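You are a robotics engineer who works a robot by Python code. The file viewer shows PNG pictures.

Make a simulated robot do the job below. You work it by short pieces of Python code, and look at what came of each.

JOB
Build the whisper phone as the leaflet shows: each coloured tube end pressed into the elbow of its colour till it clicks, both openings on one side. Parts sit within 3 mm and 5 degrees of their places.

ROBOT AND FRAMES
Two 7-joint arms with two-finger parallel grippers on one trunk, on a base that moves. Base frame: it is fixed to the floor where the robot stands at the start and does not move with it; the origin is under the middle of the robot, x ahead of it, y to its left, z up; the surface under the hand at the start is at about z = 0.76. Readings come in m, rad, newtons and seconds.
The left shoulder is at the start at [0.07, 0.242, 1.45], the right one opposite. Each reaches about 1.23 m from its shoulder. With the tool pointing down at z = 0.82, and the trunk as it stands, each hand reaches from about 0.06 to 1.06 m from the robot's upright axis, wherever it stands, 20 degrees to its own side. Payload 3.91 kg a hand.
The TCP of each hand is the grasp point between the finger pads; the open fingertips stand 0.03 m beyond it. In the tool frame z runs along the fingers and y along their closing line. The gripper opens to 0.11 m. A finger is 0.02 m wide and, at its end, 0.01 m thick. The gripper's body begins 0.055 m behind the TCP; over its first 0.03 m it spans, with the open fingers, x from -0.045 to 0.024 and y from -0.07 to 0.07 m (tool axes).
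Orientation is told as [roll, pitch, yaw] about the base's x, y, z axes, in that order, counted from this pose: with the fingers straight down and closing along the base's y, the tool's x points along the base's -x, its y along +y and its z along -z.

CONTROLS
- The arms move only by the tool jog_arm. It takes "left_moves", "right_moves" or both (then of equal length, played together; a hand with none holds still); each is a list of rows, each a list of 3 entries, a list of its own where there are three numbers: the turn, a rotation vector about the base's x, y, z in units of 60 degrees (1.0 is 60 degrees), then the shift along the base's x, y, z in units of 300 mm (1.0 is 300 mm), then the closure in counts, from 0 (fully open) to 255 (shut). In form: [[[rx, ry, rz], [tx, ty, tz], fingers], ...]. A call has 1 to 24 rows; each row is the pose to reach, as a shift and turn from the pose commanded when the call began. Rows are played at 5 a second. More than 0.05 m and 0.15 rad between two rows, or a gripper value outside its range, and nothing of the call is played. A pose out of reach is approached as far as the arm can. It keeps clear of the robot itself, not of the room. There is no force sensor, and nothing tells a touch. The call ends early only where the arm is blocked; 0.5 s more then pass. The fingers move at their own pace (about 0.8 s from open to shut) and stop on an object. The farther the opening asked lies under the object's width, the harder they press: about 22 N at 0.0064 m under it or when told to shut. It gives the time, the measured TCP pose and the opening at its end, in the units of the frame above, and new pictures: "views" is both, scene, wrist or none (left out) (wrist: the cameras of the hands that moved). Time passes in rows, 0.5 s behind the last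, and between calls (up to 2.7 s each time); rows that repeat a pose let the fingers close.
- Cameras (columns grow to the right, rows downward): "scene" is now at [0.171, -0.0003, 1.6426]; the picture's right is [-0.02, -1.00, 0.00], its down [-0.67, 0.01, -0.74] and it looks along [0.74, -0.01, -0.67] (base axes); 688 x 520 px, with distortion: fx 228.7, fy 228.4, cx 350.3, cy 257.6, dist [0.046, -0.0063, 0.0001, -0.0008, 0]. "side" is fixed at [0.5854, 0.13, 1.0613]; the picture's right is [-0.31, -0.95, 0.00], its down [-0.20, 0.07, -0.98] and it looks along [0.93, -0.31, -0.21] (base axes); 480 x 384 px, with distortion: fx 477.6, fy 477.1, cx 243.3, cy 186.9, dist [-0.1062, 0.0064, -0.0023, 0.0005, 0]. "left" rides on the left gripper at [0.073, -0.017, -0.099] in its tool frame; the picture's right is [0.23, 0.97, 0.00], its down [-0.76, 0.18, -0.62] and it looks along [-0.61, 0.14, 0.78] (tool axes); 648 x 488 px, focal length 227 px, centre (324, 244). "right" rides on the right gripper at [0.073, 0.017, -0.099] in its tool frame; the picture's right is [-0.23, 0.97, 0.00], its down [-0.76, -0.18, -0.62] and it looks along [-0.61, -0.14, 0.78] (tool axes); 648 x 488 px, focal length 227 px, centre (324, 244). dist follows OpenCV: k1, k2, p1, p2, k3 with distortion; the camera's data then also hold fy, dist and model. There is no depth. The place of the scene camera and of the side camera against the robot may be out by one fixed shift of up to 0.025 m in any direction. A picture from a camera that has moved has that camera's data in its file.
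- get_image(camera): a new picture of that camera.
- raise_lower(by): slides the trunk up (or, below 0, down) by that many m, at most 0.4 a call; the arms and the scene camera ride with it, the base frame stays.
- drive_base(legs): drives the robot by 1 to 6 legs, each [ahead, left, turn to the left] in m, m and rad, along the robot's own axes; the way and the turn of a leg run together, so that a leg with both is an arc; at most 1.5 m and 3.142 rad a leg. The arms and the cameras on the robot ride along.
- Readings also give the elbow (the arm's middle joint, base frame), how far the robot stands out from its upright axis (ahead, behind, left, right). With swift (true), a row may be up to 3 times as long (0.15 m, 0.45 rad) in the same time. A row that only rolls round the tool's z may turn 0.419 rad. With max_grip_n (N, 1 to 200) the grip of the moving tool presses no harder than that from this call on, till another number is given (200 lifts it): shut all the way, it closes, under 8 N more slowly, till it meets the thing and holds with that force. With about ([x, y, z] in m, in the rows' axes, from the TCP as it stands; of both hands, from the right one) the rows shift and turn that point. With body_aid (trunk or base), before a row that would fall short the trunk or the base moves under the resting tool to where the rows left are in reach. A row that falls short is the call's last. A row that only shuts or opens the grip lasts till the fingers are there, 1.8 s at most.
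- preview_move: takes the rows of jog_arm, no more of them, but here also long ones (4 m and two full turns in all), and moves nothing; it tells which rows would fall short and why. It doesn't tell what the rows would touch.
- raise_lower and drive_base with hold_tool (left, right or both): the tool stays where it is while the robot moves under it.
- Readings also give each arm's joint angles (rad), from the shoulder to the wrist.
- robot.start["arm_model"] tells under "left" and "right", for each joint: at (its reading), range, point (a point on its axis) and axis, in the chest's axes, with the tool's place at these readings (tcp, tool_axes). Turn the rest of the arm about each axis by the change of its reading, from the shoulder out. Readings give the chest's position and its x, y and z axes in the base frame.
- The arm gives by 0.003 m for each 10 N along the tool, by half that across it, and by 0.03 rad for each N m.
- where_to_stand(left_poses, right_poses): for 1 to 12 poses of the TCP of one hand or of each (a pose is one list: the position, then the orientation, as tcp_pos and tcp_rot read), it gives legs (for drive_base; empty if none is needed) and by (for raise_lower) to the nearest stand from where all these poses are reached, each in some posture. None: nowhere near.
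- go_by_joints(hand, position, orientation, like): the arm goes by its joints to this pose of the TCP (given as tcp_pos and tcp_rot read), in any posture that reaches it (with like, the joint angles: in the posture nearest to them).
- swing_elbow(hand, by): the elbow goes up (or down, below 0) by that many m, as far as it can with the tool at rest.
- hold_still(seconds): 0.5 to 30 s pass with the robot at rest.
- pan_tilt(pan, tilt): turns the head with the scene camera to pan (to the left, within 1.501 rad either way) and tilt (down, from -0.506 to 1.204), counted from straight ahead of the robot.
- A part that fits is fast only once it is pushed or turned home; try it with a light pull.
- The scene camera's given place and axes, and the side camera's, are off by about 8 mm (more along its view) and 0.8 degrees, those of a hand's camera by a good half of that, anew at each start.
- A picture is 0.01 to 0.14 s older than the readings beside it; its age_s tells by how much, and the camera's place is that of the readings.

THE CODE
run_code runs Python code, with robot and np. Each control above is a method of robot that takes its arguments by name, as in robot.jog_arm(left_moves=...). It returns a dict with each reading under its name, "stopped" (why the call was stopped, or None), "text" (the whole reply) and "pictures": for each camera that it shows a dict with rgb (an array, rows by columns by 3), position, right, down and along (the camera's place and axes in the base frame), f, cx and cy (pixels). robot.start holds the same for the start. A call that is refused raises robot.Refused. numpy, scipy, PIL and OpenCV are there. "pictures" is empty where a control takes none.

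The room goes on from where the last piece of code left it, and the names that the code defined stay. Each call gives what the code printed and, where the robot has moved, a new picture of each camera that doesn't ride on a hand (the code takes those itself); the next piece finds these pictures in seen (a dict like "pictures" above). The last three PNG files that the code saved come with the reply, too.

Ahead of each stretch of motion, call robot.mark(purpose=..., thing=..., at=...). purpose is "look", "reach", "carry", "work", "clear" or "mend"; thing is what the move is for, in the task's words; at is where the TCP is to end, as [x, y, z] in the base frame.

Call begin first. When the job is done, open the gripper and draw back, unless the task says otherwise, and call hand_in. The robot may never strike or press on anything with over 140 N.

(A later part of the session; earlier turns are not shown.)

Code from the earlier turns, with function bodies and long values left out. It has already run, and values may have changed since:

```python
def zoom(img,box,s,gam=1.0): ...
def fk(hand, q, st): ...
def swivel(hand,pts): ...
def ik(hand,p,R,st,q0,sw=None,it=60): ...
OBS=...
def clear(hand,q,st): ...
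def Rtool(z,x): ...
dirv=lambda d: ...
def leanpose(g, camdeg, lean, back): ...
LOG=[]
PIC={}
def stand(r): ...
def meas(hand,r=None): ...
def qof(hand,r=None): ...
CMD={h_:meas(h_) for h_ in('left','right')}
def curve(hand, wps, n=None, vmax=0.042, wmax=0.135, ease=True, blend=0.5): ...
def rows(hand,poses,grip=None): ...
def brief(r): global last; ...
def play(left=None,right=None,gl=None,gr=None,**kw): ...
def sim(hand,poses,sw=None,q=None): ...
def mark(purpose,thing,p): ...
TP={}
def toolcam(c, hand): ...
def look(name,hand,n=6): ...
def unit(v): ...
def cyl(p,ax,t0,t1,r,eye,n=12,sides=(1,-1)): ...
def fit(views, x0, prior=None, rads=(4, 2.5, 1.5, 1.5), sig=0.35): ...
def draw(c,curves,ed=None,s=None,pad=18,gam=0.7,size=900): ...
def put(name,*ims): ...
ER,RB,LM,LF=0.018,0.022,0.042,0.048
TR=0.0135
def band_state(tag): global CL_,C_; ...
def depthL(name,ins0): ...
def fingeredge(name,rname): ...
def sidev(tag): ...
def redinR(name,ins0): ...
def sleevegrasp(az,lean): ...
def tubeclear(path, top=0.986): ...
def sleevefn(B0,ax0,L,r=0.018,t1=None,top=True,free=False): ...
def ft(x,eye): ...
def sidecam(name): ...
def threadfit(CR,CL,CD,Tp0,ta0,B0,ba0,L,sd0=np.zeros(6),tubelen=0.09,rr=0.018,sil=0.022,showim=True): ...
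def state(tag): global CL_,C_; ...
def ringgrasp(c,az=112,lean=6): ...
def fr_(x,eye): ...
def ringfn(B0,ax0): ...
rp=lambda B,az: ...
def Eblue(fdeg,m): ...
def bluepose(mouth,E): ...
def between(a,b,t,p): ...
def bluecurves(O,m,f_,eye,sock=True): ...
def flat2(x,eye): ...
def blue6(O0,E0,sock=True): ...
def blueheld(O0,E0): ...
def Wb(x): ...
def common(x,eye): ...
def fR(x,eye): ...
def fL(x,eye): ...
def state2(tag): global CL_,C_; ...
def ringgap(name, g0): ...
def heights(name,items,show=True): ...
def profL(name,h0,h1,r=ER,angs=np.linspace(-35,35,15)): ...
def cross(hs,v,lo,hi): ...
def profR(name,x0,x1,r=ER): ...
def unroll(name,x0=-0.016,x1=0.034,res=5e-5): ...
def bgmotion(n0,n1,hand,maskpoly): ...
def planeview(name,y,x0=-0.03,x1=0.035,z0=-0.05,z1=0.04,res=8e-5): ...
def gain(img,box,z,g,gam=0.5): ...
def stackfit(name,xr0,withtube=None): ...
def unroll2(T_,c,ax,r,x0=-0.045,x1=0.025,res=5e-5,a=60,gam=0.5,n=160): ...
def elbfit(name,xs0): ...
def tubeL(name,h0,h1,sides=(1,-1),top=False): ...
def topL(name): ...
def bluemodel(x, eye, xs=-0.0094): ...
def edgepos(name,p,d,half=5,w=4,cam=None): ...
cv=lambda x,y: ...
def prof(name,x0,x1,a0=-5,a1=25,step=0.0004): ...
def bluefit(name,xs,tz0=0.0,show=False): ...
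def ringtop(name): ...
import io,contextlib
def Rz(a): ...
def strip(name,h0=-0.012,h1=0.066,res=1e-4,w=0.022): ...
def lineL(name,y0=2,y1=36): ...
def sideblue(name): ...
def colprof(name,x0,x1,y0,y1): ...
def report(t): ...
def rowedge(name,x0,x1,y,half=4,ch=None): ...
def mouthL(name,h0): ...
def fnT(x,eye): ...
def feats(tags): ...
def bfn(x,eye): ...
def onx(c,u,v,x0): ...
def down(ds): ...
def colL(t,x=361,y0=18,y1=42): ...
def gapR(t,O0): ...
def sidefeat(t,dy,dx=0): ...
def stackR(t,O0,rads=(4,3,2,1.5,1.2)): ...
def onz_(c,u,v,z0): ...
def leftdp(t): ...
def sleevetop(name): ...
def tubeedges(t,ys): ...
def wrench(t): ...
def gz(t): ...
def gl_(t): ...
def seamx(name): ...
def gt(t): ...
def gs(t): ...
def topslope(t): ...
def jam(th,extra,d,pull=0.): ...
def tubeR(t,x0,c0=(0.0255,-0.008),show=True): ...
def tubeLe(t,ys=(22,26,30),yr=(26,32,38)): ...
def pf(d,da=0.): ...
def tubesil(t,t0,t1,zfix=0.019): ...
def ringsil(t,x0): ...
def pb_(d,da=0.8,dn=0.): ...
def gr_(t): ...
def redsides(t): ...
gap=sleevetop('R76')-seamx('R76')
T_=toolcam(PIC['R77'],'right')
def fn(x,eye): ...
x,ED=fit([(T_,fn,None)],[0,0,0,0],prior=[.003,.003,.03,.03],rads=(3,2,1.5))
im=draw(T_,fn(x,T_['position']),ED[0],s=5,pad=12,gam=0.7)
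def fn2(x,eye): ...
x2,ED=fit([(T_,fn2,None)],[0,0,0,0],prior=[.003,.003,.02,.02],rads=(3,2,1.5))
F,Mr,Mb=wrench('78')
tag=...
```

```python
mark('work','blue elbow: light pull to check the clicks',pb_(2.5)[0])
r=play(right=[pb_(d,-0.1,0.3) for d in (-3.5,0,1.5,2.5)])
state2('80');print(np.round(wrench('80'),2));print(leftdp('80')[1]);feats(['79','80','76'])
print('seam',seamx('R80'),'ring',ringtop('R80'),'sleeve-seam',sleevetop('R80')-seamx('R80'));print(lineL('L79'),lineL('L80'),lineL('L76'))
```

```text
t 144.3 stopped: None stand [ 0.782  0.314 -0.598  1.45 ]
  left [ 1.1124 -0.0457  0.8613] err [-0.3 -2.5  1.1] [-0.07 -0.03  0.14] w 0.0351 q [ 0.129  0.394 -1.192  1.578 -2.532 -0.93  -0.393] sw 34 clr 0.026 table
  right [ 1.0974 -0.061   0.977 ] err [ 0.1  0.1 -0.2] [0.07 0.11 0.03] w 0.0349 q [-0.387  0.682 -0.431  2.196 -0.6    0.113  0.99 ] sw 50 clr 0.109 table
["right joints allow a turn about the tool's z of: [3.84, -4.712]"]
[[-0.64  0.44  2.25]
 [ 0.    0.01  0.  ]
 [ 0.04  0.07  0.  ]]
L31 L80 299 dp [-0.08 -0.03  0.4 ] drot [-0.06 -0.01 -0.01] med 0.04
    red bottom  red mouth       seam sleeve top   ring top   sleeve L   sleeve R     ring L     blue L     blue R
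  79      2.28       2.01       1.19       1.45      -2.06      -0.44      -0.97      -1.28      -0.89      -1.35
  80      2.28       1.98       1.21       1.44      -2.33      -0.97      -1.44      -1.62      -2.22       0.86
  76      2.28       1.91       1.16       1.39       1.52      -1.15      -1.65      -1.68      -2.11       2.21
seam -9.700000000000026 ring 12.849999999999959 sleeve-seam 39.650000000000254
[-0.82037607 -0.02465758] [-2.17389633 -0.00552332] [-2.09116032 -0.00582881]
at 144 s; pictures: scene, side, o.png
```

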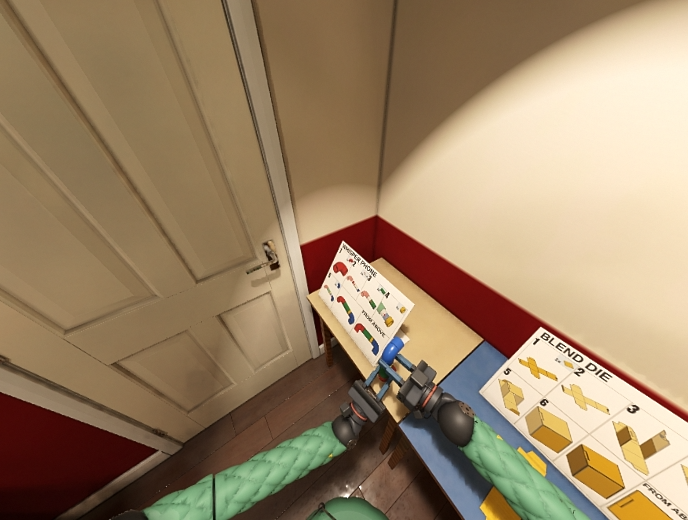

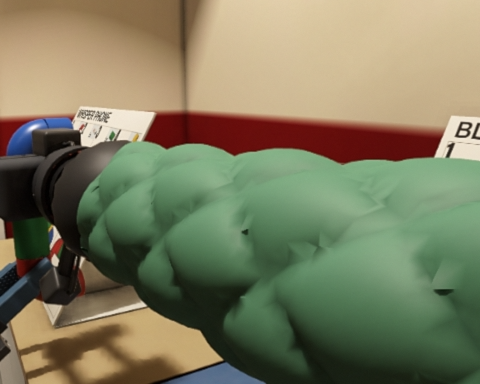

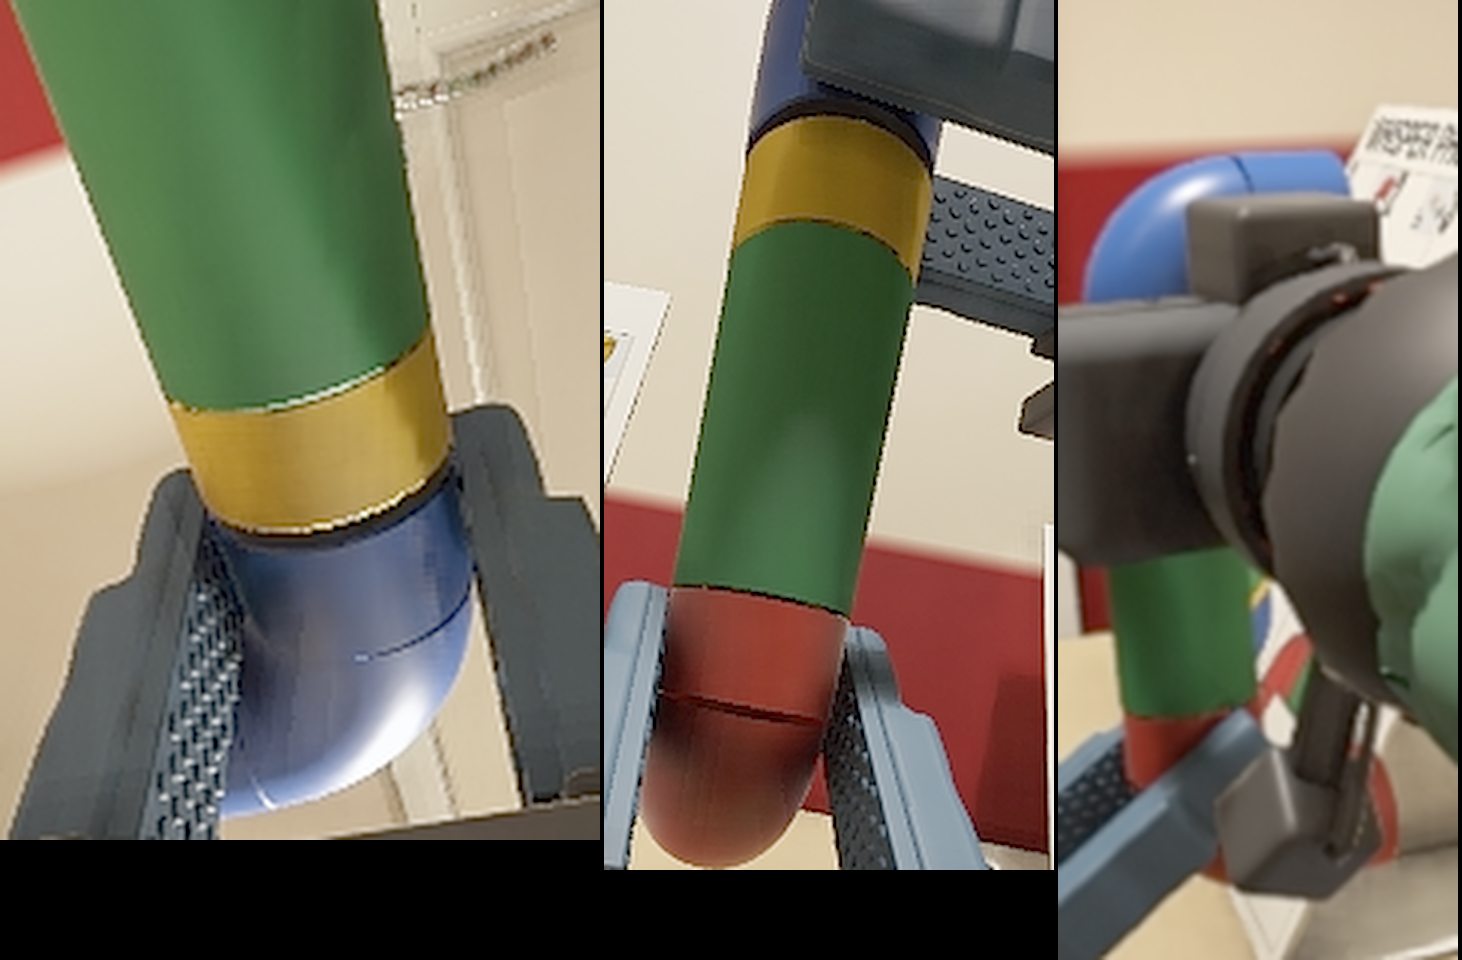

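```python
path=[jam(0.5,0,5.5),jam(2.5,0.3,6),jam(4.8,1.0,6),jam(6.9,2.2,6,1.0)]
mark('mend','blue elbow: take it off to press the tube into the red elbow again',path[-1][0])
r=play(right=path)
def pic2(tag):
    look('R'+tag,'right');look('L'+tag,'left')
    put('o.png',zoom(PIC['R'+tag]['f32'],(240,90,390,300),4,0.55),zoom(PIC['L'+tag]['f32'],(280,0,430,290),3,0.55))
pic2('81');print(np.round(wrench('81'),2));print(ringtop('R81'),seamx('R81'),sleevetop('R81'))
```

```text
t 145.5 stopped: None stand [ 0.784  0.312 -0.598  1.45 ]
  left [ 1.1137 -0.0436  0.8621] err [ 1.1 -0.4  1.9] [-0.09  0.73  0.05] w 0.0351 q [ 0.127  0.393 -1.19   1.58  -2.525 -0.934 -0.387] sw 33 clr 0.026 table
  right [ 1.1104 -0.0591  0.9817] err [-1.7 -0.4 -1.7] [-0.16 -0.18 -0.23] w 0.0349 q [-0.25   0.817 -0.6    2.241 -0.562 -0.094  1.035] sw 58 clr 0.127 leaf
["right joints allow a turn about the tool's z of: [4.189, -5.061]"]
[[ 3.61 -0.95  2.76]
 [-0.12  0.42 -0.  ]
 [-0.22  0.06 -0.  ]]
15.399999999999944 -9.700000000000026 32.4500000000003
at 146 s; pictures: scene, side, o.png
```

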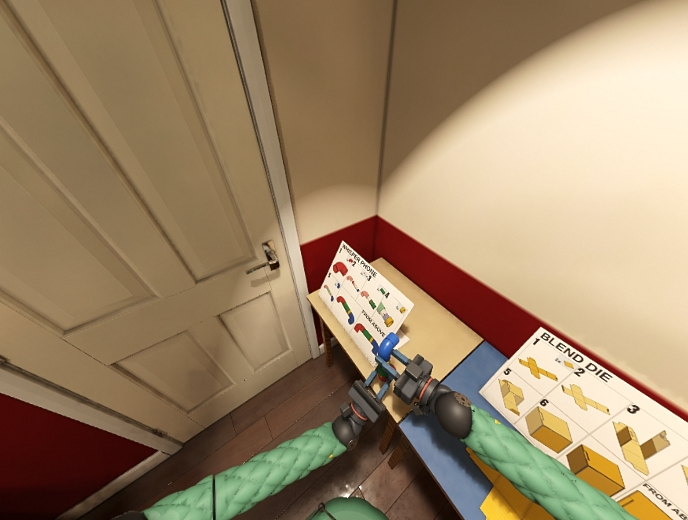

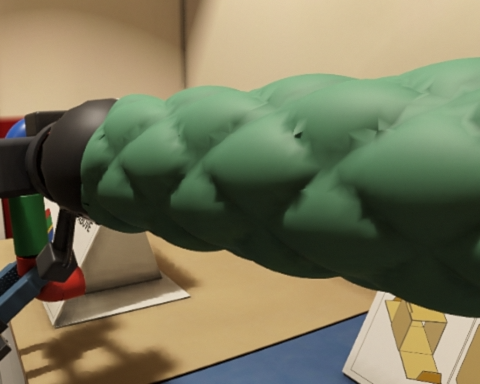

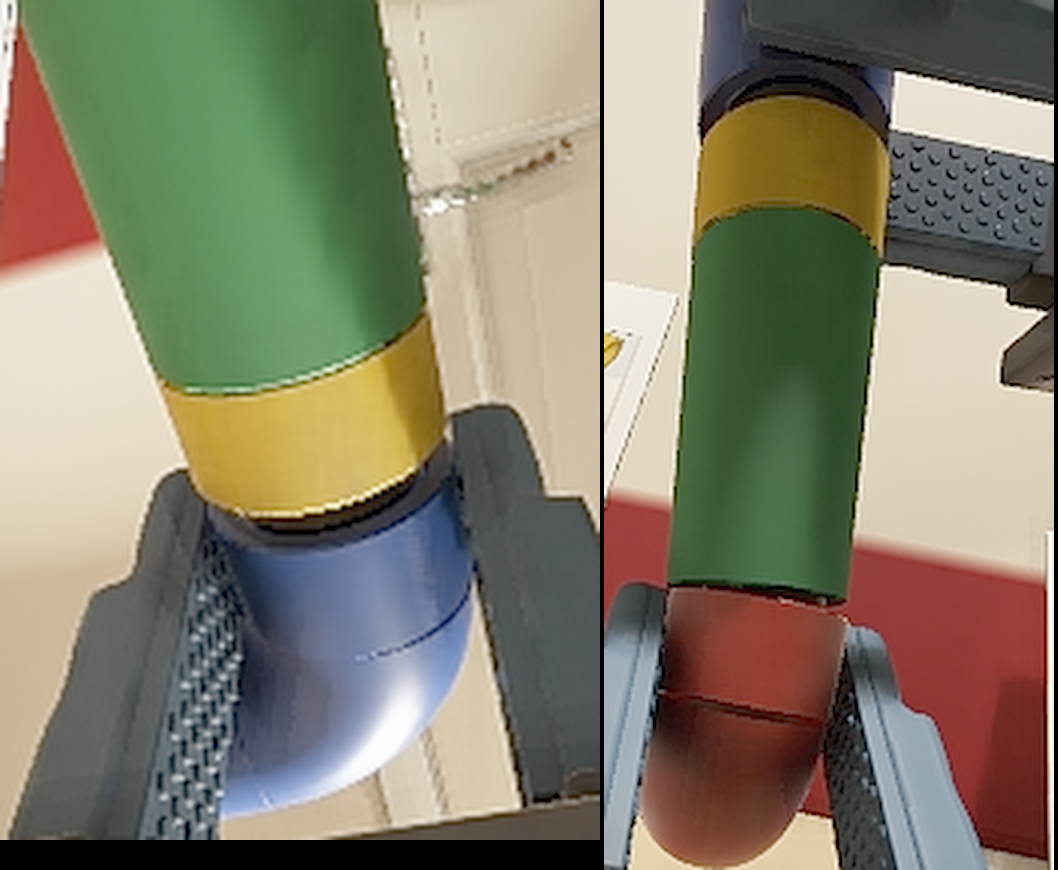

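```python
g0=sleevetop('R81')
for i,pl in enumerate([2.5,4.0,5.5,7.0,8.5]):
    tag='82'+'abcde'[i]
    b=io.StringIO()
    with contextlib.redirect_stdout(b): r=play(right=[jam(6.9,2.2,6,pl)])
    pic2(tag);F,Mr,Mb=wrench(tag);gp=sleevetop('R'+tag)-g0
    print(tag,pl,np.round(F,1),np.round(Mr,2),'gap',round(gp,2),'seam',round(seamx('R'+tag),2))
    if gp>1.6: break
```

```text
82a 2.5 [5.3 2.  7.5] [-0.04  0.37 -0.  ] gap 0.0 seam -9.7
82b 4.0 [ 6.3  1.8 10.8] [-0.05  0.34  0.  ] gap 0.1 seam -9.7
82c 5.5 [4.  0.1 0. ] [-0.05  0.29 -0.01] gap 6.5 seam -9.7
at 147 s; pictures: scene, side, o.png
```

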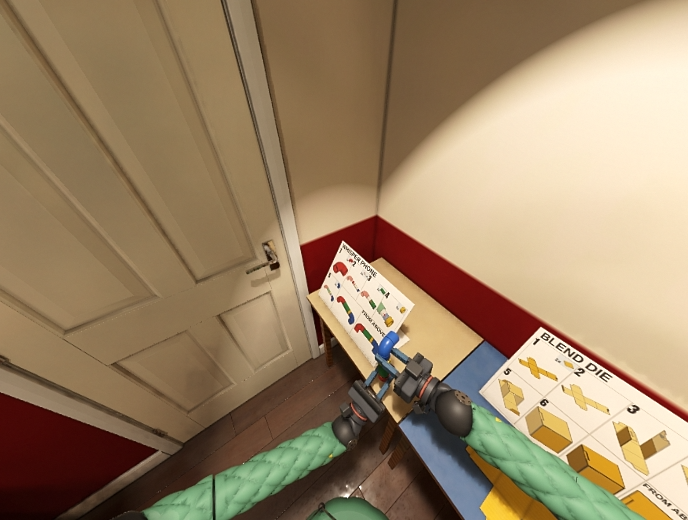

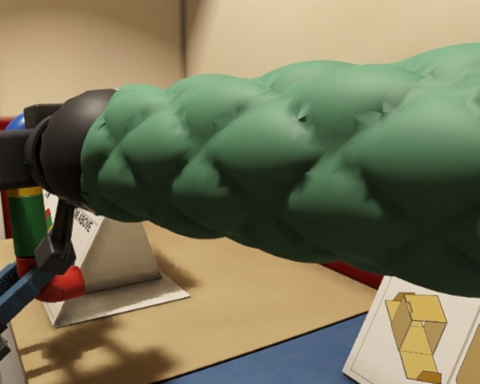

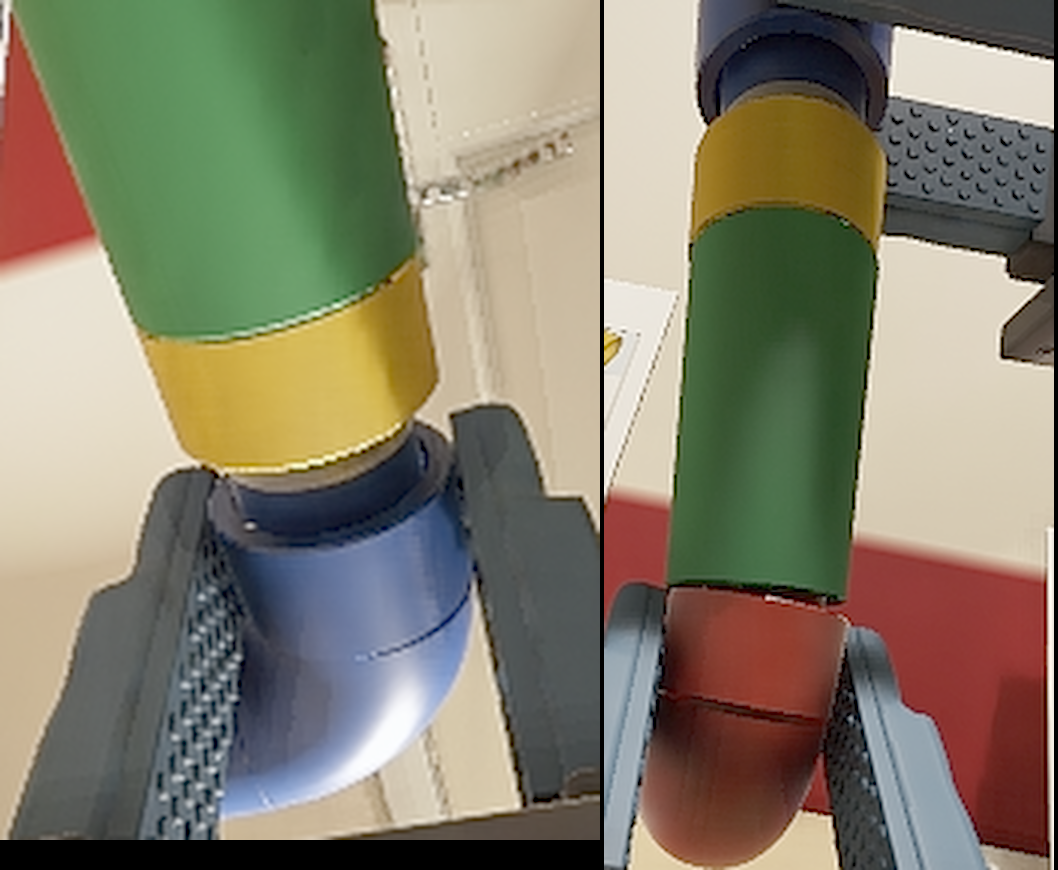

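```python
for t in ['33','34','36','37','38','39','41','42','43','44','46','47','48a','50','54','58','64','65','69','70','76','80','81','82b','82c']:
    F,Mr,Mb=wrench(t);print('%4s seam %6.2f sleeve-seam %6.2f  Fz %5.1f  Mred %s Rz %.4f Lz %.4f'%(t,seamx('R'+t),sleevetop('R'+t)-seamx('R'+t),F[2],np.round(Mr,2),TP['R'+t][0][2],TP['L'+t][0][2]))
for t in ['14','15','16','17']: print(t,np.round(wrench(t),2).tolist())
```

```text
33 seam -10.55 sleeve-seam  39.05  Fz -19.5  Mred [ 0.04 -0.    0.04] Rz 0.9723 Lz 0.8565
  34 seam -10.55 sleeve-seam  42.60  Fz   2.5  Mred [-0.01 -0.01  0.  ] Rz 0.9803 Lz 0.8606
  36 seam -10.95 sleeve-seam  38.50  Fz -26.4  Mred [ 0.04  0.03 -0.01] Rz 0.9703 Lz 0.8554
  37 seam -13.10 sleeve-seam  41.50  Fz   2.8  Mred [-0.01 -0.   -0.01] Rz 0.9787 Lz 0.8607
  38 seam  -9.40 sleeve-seam  40.95  Fz  -1.2  Mred [-0.01 -0.02 -0.01] Rz 0.9792 Lz 0.8599
  39 seam  -8.95 sleeve-seam  43.05  Fz   1.1  Mred [-0.03  0.    0.01] Rz 0.9825 Lz 0.8606
  41 seam  -9.40 sleeve-seam  38.95  Fz -24.0  Mred [-0.08 -0.04  0.01] Rz 0.9731 Lz 0.8555
  42 seam -10.45 sleeve-seam  44.00  Fz   1.8  Mred [ 0.   -0.    0.01] Rz 0.9819 Lz 0.8607
  43 seam  -7.45 sleeve-seam  40.60  Fz  -0.9  Mred [ 0.03 -0.02 -0.02] Rz 0.9821 Lz 0.8601
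  44 seam  -8.20 sleeve-seam  38.95  Fz -19.4  Mred [ 0.07 -0.02  0.01] Rz 0.9744 Lz 0.8564
  46 seam  -8.20 sleeve-seam  39.45  Fz   2.0  Mred [-0.    0.01  0.01] Rz 0.9798 Lz 0.8603
  47 seam  -8.20 sleeve-seam  41.95  Fz   1.4  Mred [0.   0.03 0.03] Rz 0.9814 Lz 0.8602
 48a seam  -8.15 sleeve-seam  40.75  Fz  -2.1  Mred [-0.01  0.01 -0.  ] Rz 0.9794 Lz 0.8607
  50 seam  -8.15 sleeve-seam  40.75  Fz  -1.7  Mred [-0.01 -0.   -0.01] Rz 0.9799 Lz 0.8603
  54 seam  -8.40 sleeve-seam  39.40  Fz   0.0  Mred [ 0.03 -0.01 -0.02] Rz 0.9784 Lz 0.8596
  58 seam  -8.50 sleeve-seam  41.70  Fz   0.6  Mred [0.03 0.01 0.01] Rz 0.9808 Lz 0.8596
  64 seam  -9.45 sleeve-seam  38.40  Fz   0.3  Mred [ 0.01 -0.01  0.01] Rz 0.9748 Lz 0.8602
  65 seam  -9.40 sleeve-seam  40.65  Fz  -0.0  Mred [-0.01 -0.    0.  ] Rz 0.9773 Lz 0.8602
  69 seam  -9.65 sleeve-seam  42.20  Fz  -0.7  Mred [-0.13  0.28  0.  ] Rz 0.9820 Lz 0.8595
  70 seam  -9.65 sleeve-seam  49.80  Fz   1.5  Mred [-0.12  0.34 -0.  ] Rz 0.9892 Lz 0.8599
  76 seam  -9.70 sleeve-seam  39.75  Fz   2.3  Mred [-0.01  0.02  0.01] Rz 0.9768 Lz 0.8610
  80 seam  -9.70 sleeve-seam  39.65  Fz   2.3  Mred [0.   0.01 0.  ] Rz 0.9771 Lz 0.8609
  81 seam  -9.70 sleeve-seam  42.15  Fz   2.8  Mred [-0.12  0.42 -0.  ] Rz 0.9821 Lz 0.8615
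 82b seam  -9.70 sleeve-seam  42.25  Fz  10.8  Mred [-0.05  0.34  0.  ] Rz 0.9838 Lz 0.8628
 82c seam  -9.70 sleeve-seam  48.65  Fz   0.0  Mred [-0.05  0.29 -0.01] Rz 0.9884 Lz 0.8605
14 [[4.55, 3.68, -1.88], [-0.04, -0.01, -0.01], [0.33, -0.46, -0.01]]
15 [[4.04, 1.99, -14.35], [-0.09, 0.09, -0.02], [0.11, -0.32, -0.02]]
16 [[2.37, 0.36, -22.61], [-0.1, 0.06, 0.0], [-0.06, -0.18, 0.0]]
17 [[2.74, 3.25, 12.11], [0.04, 0.17, 0.0], [0.36, -0.1, 0.0]]
at 147 s; pictures: none, as the robot has not moved
```

```python
for t in ['13','15','26','27','28','29','30','31']:
    p_,R_=TP['R'+t];print(t,np.round(p_,4),'x',np.round(R_[:,0],3),'y',np.round(R_[:,1],3),'z',np.round(R_[:,2],3))
print(qof('right'))
```

```text
13 [ 1.1154 -0.0578  0.9832] x [-0.978  0.037 -0.205] y [0.037 0.999 0.004] z [ 0.205 -0.004 -0.979]
15 [ 1.1161 -0.0552  0.9498] x [-0.977  0.036 -0.211] y [0.037 0.999 0.   ] z [ 0.211 -0.008 -0.978]
26 [ 1.1147 -0.0556  1.0108] x [-0.979 -0.173 -0.11 ] y [-0.173  0.985 -0.007] z [ 0.109  0.012 -0.994]
27 [ 1.1146 -0.0576  0.9791] x [-0.979 -0.172 -0.11 ] y [-0.172  0.985 -0.004] z [ 0.109  0.015 -0.994]
28 [ 1.0852 -0.2928  0.8445] x [-0.296  0.955  0.003] y [0.955 0.296 0.003] z [ 0.002  0.004 -1.   ]
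29 [ 1.0882 -0.2918  0.7957] x [-0.297  0.955  0.003] y [0.955 0.297 0.004] z [ 0.003  0.004 -1.   ]
30 [ 1.0882 -0.2931  0.7946] x [-0.299  0.954  0.002] y [ 0.954  0.299 -0.002] z [-0.003  0.002 -1.   ]
31 [ 1.0953 -0.0583  1.0038] x [ 0.004 -0.008 -1.   ] y [-0.18   0.984 -0.009] z [0.984 0.18  0.003]
[-0.236  0.829 -0.613  2.251 -0.55  -0.11   1.038]
at 147 s; pictures: none, as the robot has not moved
```

```python
for L_ in LOG:
    if 30<L_['clock']<78:
        p_,R_=meas('right',L_)
        print(L_['clock'],np.round(p_,3),'z',np.round(R_[:,2],2),'xaz',round(np.degrees(np.arctan2(R_[1,0],R_[0,0]))),L_['right_width'],[k for k in L_ if 'joint' in k and 'right' in k] and L_[[k for k in L_ if 'joint' in k and 'right' in k][0]])
print(OBS)
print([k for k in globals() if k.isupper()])
```

```text
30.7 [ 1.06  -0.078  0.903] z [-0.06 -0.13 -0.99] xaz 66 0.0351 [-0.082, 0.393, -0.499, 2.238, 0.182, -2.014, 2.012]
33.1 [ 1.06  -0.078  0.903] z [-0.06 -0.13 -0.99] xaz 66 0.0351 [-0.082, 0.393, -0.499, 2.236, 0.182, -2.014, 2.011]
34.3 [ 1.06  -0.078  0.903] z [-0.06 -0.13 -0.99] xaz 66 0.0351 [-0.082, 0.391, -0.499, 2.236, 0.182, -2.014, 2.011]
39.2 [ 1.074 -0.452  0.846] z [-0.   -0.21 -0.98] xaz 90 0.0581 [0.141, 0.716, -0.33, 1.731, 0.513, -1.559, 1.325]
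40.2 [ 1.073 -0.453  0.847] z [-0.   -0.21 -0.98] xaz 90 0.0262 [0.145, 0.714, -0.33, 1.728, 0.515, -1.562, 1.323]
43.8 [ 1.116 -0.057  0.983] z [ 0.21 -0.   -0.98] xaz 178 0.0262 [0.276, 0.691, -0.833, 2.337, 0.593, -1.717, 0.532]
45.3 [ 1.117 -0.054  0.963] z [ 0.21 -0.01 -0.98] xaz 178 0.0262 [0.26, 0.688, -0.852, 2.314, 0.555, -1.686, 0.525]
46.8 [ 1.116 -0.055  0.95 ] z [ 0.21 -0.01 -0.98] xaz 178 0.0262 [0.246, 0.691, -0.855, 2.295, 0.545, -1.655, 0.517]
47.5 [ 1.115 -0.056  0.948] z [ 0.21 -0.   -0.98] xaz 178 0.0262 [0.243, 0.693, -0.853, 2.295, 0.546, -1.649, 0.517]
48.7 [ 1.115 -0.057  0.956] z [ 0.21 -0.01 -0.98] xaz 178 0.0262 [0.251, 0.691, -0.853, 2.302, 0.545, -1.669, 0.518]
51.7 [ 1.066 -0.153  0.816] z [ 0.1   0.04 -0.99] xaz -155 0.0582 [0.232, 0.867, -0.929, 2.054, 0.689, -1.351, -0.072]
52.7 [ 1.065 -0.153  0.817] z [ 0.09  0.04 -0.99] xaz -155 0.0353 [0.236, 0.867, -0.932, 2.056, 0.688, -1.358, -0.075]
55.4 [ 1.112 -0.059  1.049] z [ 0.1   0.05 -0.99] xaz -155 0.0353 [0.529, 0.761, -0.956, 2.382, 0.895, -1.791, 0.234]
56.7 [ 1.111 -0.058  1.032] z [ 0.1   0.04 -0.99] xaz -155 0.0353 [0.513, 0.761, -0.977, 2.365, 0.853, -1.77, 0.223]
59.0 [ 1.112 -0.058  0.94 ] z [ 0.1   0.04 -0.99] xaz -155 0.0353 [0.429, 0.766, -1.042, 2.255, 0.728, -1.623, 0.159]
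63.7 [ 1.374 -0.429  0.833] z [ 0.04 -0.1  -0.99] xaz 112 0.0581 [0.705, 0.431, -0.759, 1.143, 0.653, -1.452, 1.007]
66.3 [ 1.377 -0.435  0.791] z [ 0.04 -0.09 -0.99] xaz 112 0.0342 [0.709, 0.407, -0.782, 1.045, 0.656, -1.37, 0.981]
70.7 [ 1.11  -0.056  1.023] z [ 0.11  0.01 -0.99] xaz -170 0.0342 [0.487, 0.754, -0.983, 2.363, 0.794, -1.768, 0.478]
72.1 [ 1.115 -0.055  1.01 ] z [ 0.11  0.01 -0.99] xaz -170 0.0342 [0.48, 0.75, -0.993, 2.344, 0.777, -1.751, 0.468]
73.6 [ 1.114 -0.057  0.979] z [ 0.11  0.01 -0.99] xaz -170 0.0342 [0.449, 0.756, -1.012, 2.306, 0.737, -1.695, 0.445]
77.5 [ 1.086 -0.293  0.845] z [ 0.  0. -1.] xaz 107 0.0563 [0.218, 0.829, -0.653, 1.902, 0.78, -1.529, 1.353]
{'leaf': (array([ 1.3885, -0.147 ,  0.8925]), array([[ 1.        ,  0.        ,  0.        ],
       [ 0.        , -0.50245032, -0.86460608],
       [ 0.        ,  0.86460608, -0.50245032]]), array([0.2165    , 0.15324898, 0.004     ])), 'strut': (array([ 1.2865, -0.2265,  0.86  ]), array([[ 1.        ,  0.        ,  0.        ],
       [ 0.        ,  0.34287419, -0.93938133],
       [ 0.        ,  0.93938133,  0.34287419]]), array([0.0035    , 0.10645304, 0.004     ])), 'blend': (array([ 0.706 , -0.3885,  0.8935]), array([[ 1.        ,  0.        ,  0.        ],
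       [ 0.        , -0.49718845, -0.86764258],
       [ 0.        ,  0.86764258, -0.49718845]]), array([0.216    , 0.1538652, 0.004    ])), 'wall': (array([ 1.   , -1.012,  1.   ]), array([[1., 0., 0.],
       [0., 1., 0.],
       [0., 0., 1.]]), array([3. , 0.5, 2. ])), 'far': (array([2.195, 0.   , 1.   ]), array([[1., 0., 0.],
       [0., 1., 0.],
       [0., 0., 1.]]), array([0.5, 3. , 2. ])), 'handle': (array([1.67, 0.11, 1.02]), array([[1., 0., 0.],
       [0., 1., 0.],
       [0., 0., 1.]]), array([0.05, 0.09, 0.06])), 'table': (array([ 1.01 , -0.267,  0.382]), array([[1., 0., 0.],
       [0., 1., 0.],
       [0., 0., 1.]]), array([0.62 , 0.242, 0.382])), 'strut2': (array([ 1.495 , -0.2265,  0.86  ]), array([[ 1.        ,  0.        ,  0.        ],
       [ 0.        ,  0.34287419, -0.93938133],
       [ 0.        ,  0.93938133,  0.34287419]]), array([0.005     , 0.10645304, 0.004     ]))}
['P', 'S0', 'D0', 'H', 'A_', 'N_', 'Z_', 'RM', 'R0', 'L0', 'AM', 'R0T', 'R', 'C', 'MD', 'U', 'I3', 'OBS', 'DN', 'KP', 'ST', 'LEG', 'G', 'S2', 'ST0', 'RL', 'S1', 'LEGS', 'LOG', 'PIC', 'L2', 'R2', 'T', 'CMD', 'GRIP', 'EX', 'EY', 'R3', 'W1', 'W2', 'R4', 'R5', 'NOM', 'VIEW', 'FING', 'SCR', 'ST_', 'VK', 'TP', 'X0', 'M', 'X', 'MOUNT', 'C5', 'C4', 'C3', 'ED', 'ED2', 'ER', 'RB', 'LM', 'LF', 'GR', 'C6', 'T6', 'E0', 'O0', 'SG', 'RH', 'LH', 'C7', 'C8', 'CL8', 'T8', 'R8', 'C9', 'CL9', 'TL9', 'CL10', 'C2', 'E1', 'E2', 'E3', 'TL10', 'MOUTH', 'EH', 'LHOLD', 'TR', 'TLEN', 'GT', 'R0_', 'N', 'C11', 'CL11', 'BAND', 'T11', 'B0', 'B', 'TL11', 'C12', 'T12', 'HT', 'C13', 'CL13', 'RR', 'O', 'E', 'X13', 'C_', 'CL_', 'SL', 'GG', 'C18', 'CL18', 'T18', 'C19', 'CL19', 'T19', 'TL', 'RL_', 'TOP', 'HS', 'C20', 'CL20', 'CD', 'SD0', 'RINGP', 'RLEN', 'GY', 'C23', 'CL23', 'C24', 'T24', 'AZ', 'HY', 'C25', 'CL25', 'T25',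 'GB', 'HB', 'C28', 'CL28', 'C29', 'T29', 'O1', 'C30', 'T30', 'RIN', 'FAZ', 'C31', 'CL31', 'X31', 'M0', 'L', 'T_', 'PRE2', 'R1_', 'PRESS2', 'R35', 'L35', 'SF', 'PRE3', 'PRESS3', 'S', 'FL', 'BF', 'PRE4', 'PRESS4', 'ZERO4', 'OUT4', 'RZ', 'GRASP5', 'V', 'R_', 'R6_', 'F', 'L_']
at 147 s; pictures: none, as the robot has not moved
```

```python
RD=Rtool([0,0,-1],dirv(190))
pD=np.array([1.072,-0.195,0.7962])
A0=jam(0,0,33)
pre=[jam(5.5,1.5,12),jam(2.5,0.3,13),jam(0,0,15.5),jam(0,0,24),A0]
sv=CMD['right'];CMD['right']=A0
wps=[between(A0,(pD,RD),0.22,[1.088,-0.125,1.012]),between(A0,(pD,RD),0.70,[1.075,-0.19,0.95]),(pD+[0,0,0.06],RD),(pD,RD)]
mid=curve('right',wps,blend=0.35);CMD['right']=sv
path=pre+mid;print(len(path))
def handpts(p,R,w=0.036,blue=True):
    g=lambda xs,ys,zs:np.array([[x,y,z] for x in xs for y in ys for z in zs])
    Pt=[g([-.01,.01],[-w/2-.014,-w/2,w/2,w/2+.014],np.linspace(-.055,.03,6)),g([-.045,.024],np.linspace(-.07,.07,9),[-.055,-.085]),g([.05,.073,.095],[-.005,.017,.04],[-.085,-.099,-.125]),g([-.05,.05],[-.05,0,.05],[-.11,-.15])]
    if blue: Pt.append(g([.0105,-.02,-.05],[-.048,-.018,.018],[0.001,.037]))
    return p+np.concatenate(Pt)@R.T
def stackd(P_):
    d=[]
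    for a_,b_,r_ in (([1.1145,-0.057,0.845],[1.114,-0.0585,0.965],0.018),([1.114,-0.0585,0.965],[1.114,-0.0585,0.975],0.0135),([1.1145,-0.057,0.842],[1.121,-0.094,0.842],0.021)):
        a_,b_=np.array(a_),np.array(b_);t=np.clip((P_-a_)@(b_-a_)/((b_-a_)@(b_-a_)),0,1);d.append((np.linalg.norm(P_-a_-t[:,None]*(b_-a_),axis=1)-r_).min())
    return min(d)
print([round(stackd(handpts(*x))*1e3) for x in path[4:]])
sim('right',path)
pv=robot.preview_move(right_moves=rows('right',path));print(pv['text'][:900])
```

```text
20
[16, 12, 7, 13, 24, 33, 41, 52, 64, 69, 59, 47, 44, 44, 19, 10]
sim 20 rows; clr 0.016 wall margin 0.2 arm-arm 0.087 sw 92 [ 0.78  0.94 -1.59  1.94  0.86 -1.17  0.38]
every row is in reach
at 147 s; pictures: scene, side
```

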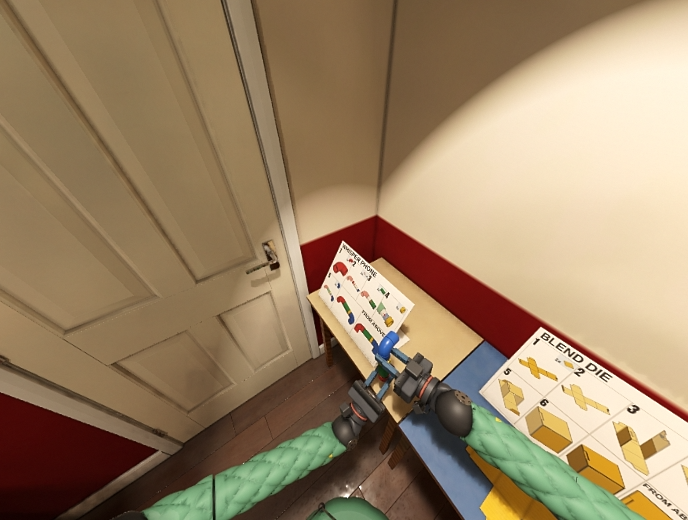

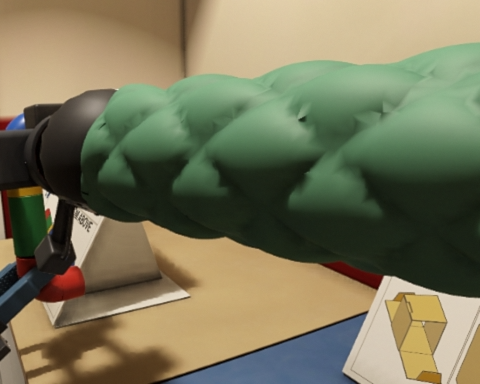

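```python
st=stand(last)
def trace(hand,path,q=None):
    q=qof(hand) if q is None else q;out=[]
    for p,R in path:
        q,e=ik(hand,p,R,st,q);c=clear(hand,q,st);out.append((round(np.degrees(swivel(hand,fk(hand,q,st)[2]))),round(c[0]*1e3),c[1][:2]))
    print(out,np.round(q,2));return q
jk=[k for k in LOG[-1] if 'joint' in k and 'right' in k][0]
for L_ in LOG:
    if 39<L_['clock']<90:
        q=np.array(L_[jk]);s_=stand(L_);print(L_['clock'],round(np.degrees(swivel('right',fk('right',q,s_)[2]))),np.round(clear('right',q,s_)[0],3),clear('right',q,s_)[1],np.round(fk('right',q,s_)[2][3],3),end=' | ')
print()
def mkdown(az,pD,t1=0.22,t2=0.70):
    RD=Rtool([0,0,-1],dirv(az));sv=CMD['right'];CMD['right']=A0
    wps=[between(A0,(pD,RD),t1,[1.088,-0.125,1.012]),between(A0,(pD,RD),t2,[(1.088+pD[0])/2,pD[1]+0.01,0.95]),(pD+[0,0,0.06],RD),(pD,RD)]
    mid=curve('right',wps,blend=0.35);CMD['right']=sv;return pre+mid
for az,pp in [(190,[1.072,-0.205,0.7962]),(150,[1.08,-0.21,0.7962]),(107,[1.087,-0.22,0.7962]),(107,[1.087,-0.29,0.7962])]:
    pa=mkdown(az,np.array(pp));print(az,len(pa),min(round(stackd(handpts(*x))*1e3) for x in pa[8:]));trace('right',pa)
```

```text
39.2 53 0.031 wall [ 0.59  -0.268  1.043] | 40.2 53 0.03 wall [ 0.592 -0.269  1.043] | 43.8 49 0.097 blend [ 0.644 -0.275  1.04 ] | 45.3 49 0.1 blend [ 0.639 -0.27   1.037] | 46.8 49 0.099 leaf [ 0.633 -0.268  1.036] | 47.5 49 0.099 leaf [ 0.632 -0.268  1.036] | 48.7 49 0.101 blend [ 0.635 -0.269  1.036] | 51.7 67 0.06 leaf [ 0.574 -0.314  1.094] | 52.7 67 0.059 leaf [ 0.575 -0.314  1.094] | 55.4 58 0.068 blend [ 0.698 -0.347  1.106] | 56.7 58 0.069 blend [ 0.693 -0.343  1.102] | 59.0 59 0.075 blend [ 0.665 -0.326  1.084] | 63.7 50 0.033 wall [ 0.882 -0.29   1.088] | 66.3 50 0.026 wall [ 0.893 -0.282  1.085] | 70.7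 58 0.073 blend [ 0.687 -0.335  1.096] | 72.1 57 0.074 blend [ 0.687 -0.332  1.093] | 73.6 58 0.076 blend [ 0.675 -0.327  1.088] | 77.5 63 0.069 leaf [ 0.584 -0.309  1.087] | 78.8 63 0.068 leaf [ 0.59  -0.294  1.07 ] | 79.8 63 0.067 leaf [ 0.592 -0.295  1.07 ] | 83.9 52 0.135 table [ 0.409 -0.147  1.05 ] | 85.2 51 0.12 table [ 0.411 -0.137  1.043] | 87.0 49 0.102 table [ 0.412 -0.116  1.035] | 88.0 50 0.112 table [ 0.411 -0.125  1.04 ] | 89.9 48 0.1 table [ 0.412 -0.111  1.032] | 
190 20 18
[(57, 125, 'le'), (53, 120, 'ta'), (51, 117, 'ta'), (51, 126, 'ta'), (52, 135, 'ta'), (58, 136, 'le'), (69, 132, 'le'), (80, 121, 'wa'), (88, 78, 'wa'), (92, 54, 'wa'), (94, 39, 'wa'), (95, 29, 'wa'), (95, 22, 'wa'), (94, 18, 'wa'), (94, 15, 'wa'), (93, 15, 'wa'), (92, 16, 'wa'), (92, 21, 'wa'), (93, 27, 'wa'), (93, 31, 'wa')] [ 0.8   0.95 -1.6   1.93  0.88 -1.15  0.37]
150 21 24
[(57, 125, 'le'), (53, 120, 'ta'), (51, 117, 'ta'), (51, 126, 'ta'), (52, 135, 'ta'), (56, 137, 'le'), (65, 136, 'le'), (73, 134, 'le'), (79, 123, 'wa'), (82, 99, 'wa'), (83, 84, 'wa'), (84, 74, 'wa'), (84, 66, 'wa'), (83, 61, 'wa'), (82, 58, 'wa'), (81, 58, 'wa'), (79, 55, 'le'), (78, 41, 'le'), (77, 31, 'le'), (77, 32, 'le'), (77, 35, 'le')] [ 0.45  0.9  -1.15  1.91  0.79 -1.33  0.89]
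107 23 25
[(57, 125, 'le'), (53, 120, 'ta'), (51, 117, 'ta'), (51, 126, 'ta'), (52, 135, 'ta'), (54, 138, 'le'), (59, 139, 'le'), (63, 140, 'le'), (67, 140, 'le'), (69, 138, 'le'), (69, 136, 'le'), (69, 132, 'le'), (69, 122, 'le'), (68, 106, 'le'), (67, 90, 'le'), (66, 73, 'le'), (64, 56, 'le'), (63, 41, 'le'), (61, 28, 'le'), (59, 20, 'le'), (58, 22, 'le'), (57, 34, 'le'), (57, 41, 'le')] [ 0.16  0.73 -0.7   1.89  0.65 -1.52  1.41]
107 23 27
[(57, 125, 'le'), (53, 120, 'ta'), (51, 117, 'ta'), (51, 126, 'ta'), (52, 135, 'ta'), (54, 138, 'le'), (59, 139, 'le'), (63, 140, 'le'), (67, 139, 'le'), (70, 136, 'le'), (72, 133, 'le'), (73, 123, 'le'), (74, 105, 'le'), (74, 88, 'le'), (74, 72, 'le'), (74, 61, 'le'), (72, 52, 'le'), (71, 46, 'le'), (69, 46, 'le'), (67, 53, 'le'), (66, 64, 'le'), (65, 62, 'le'), (65, 67, 'le')] [ 0.24  0.81 -0.74  1.81  0.76 -1.44  1.36]
at 147 s; pictures: none, as the robot has not moved
```

```python
for az,pp in [(150,[1.07,-0.235,0.7962]),(140,[1.072,-0.25,0.7962])]:
    pD=np.array(pp);RD=Rtool([0,0,-1],dirv(az));pa=mkdown(az,pD);print(az,len(pa),min(round(stackd(handpts(*x))*1e3) for x in pa[8:]));q=trace('right',pa)
    GTp=leanpose([1.1135,-0.0585,0.9755],az+15,5,0.021)
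    sv=CMD['right'];CMD['right']=(pD,RD)
    up=curve('right',[(pD+[0,0,0.07],RD),between((pD,RD),GTp,0.7,[1.09,-0.18,1.03]),(GTp[0]+[0,0,0.05],GTp[1]),(GTp[0]+[0,0,0.025],GTp[1])],blend=0.35);CMD['right']=sv
    print(len(up),[round(stackd(handpts(*x,w=0.05,blue=False))*1e3) for x in up]);trace('right',up+[GTp],q)
```

```text
150 21 26
[(57, 125, 'le'), (53, 120, 'ta'), (51, 117, 'ta'), (51, 126, 'ta'), (52, 135, 'ta'), (56, 137, 'le'), (65, 136, 'le'), (73, 134, 'le'), (79, 123, 'wa'), (83, 98, 'wa'), (85, 81, 'wa'), (86, 70, 'wa'), (86, 61, 'wa'), (86, 55, 'wa'), (85, 52, 'wa'), (84, 52, 'wa'), (82, 54, 'wa'), (81, 49, 'le'), (80, 44, 'le'), (80, 50, 'le'), (80, 55, 'le')] [ 0.47  0.93 -1.16  1.9   0.82 -1.29  0.86]
11 [61, 76, 82, 71, 72, 78, 59, 33, 23, 27, 17]
[(80, 50, 'le'), (80, 42, 'le'), (79, 37, 'le'), (78, 38, 'le'), (77, 45, 'wa'), (76, 40, 'wa'), (74, 39, 'wa'), (71, 45, 'wa'), (68, 55, 'wa'), (65, 66, 'wa'), (65, 70, 'wa'), (66, 72, 'bl')] [ 0.63  0.79 -1.19  2.31  0.81 -1.67  0.99]
140 21 28
[(57, 125, 'le'), (53, 120, 'ta'), (51, 117, 'ta'), (51, 126, 'ta'), (52, 135, 'ta'), (56, 138, 'le'), (63, 137, 'le'), (71, 135, 'le'), (77, 132, 'le'), (80, 109, 'wa'), (83, 92, 'wa'), (84, 80, 'wa'), (84, 71, 'wa'), (84, 64, 'wa'), (83, 60, 'wa'), (82, 60, 'wa'), (80, 52, 'le'), (79, 45, 'le'), (78, 45, 'le'), (78, 55, 'le'), (78, 61, 'le')] [ 0.41  0.92 -1.06  1.88  0.82 -1.32  0.98]
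11 [73, 86, 93, 80, 76, 81, 61, 34, 22, 27, 17]
[(78, 55, 'le'), (77, 44, 'le'), (77, 32, 'le'), (76, 29, 'le'), (74, 40, 'le'), (73, 51, 'wa'), (71, 51, 'wa'), (68, 57, 'wa'), (65, 68, 'wa'), (62, 70, 'bl'), (62, 69, 'bl'), (62, 69, 'bl')] [ 0.57  0.77 -1.13  2.31  0.78 -1.72  1.13]
at 147 s; pictures: none, as the robot has not moved
```

```python
AZD=138;pD=np.array([1.070,-0.255,0.7962]);RD=Rtool([0,0,-1],dirv(AZD))
pa=mkdown(AZD,pD);pa=pa[:-1]+[(pD+[0,0,0.004],RD),(pD,RD)];print(len(pa));trace('right',pa)
pv=robot.preview_move(right_moves=rows('right',pa));print(pv['text'][:200])
assert 'every row' in pv['text']
mark('mend','blue elbow: lay it down to grip the tube',pD)
r=play(right=pa)
state2('83')
put('a.png',zoom(PIC['R83']['f32'],(200,100,460,320),4,0.6))
print(seamx('R83'))
```

```text
22
[(57, 125, 'le'), (53, 120, 'ta'), (51, 117, 'ta'), (51, 126, 'ta'), (52, 135, 'ta'), (56, 138, 'le'), (63, 137, 'le'), (71, 135, 'le'), (76, 133, 'le'), (80, 112, 'wa'), (82, 94, 'wa'), (83, 82, 'wa'), (84, 72, 'wa'), (84, 65, 'wa'), (83, 62, 'wa'), (82, 62, 'wa'), (80, 53, 'le'), (79, 47, 'le'), (78, 49, 'le'), (77, 60, 'le'), (77, 65, 'le'), (77, 66, 'le')] [ 0.4   0.92 -1.04  1.87  0.82 -1.32  1.  ]
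every row is in reach
t 151.9 stopped: None stand [ 0.785  0.31  -0.597  1.45 ]
  left [ 1.1128 -0.0432  0.8609] err [ 0.1 -0.   0.7] [ 0.06 -0.1  -0.  ] w 0.0351 q [ 0.127  0.396 -1.194  1.581 -2.532 -0.932 -0.394] sw 33 clr 0.026 table
  right [ 1.0721 -0.2548  0.7963] err [2.1 0.2 0.1] [-0.01  0.16  0.17] w 0.0349 q [ 0.396  0.927 -1.031  1.89   0.815 -1.33   1.002] sw 77 clr 0.063 leaf
["right joints allow a turn about the tool's z of: [3.142, -4.538]"]
-9.850000000000026
at 152 s; pictures: scene, side, o.png, a.png
```

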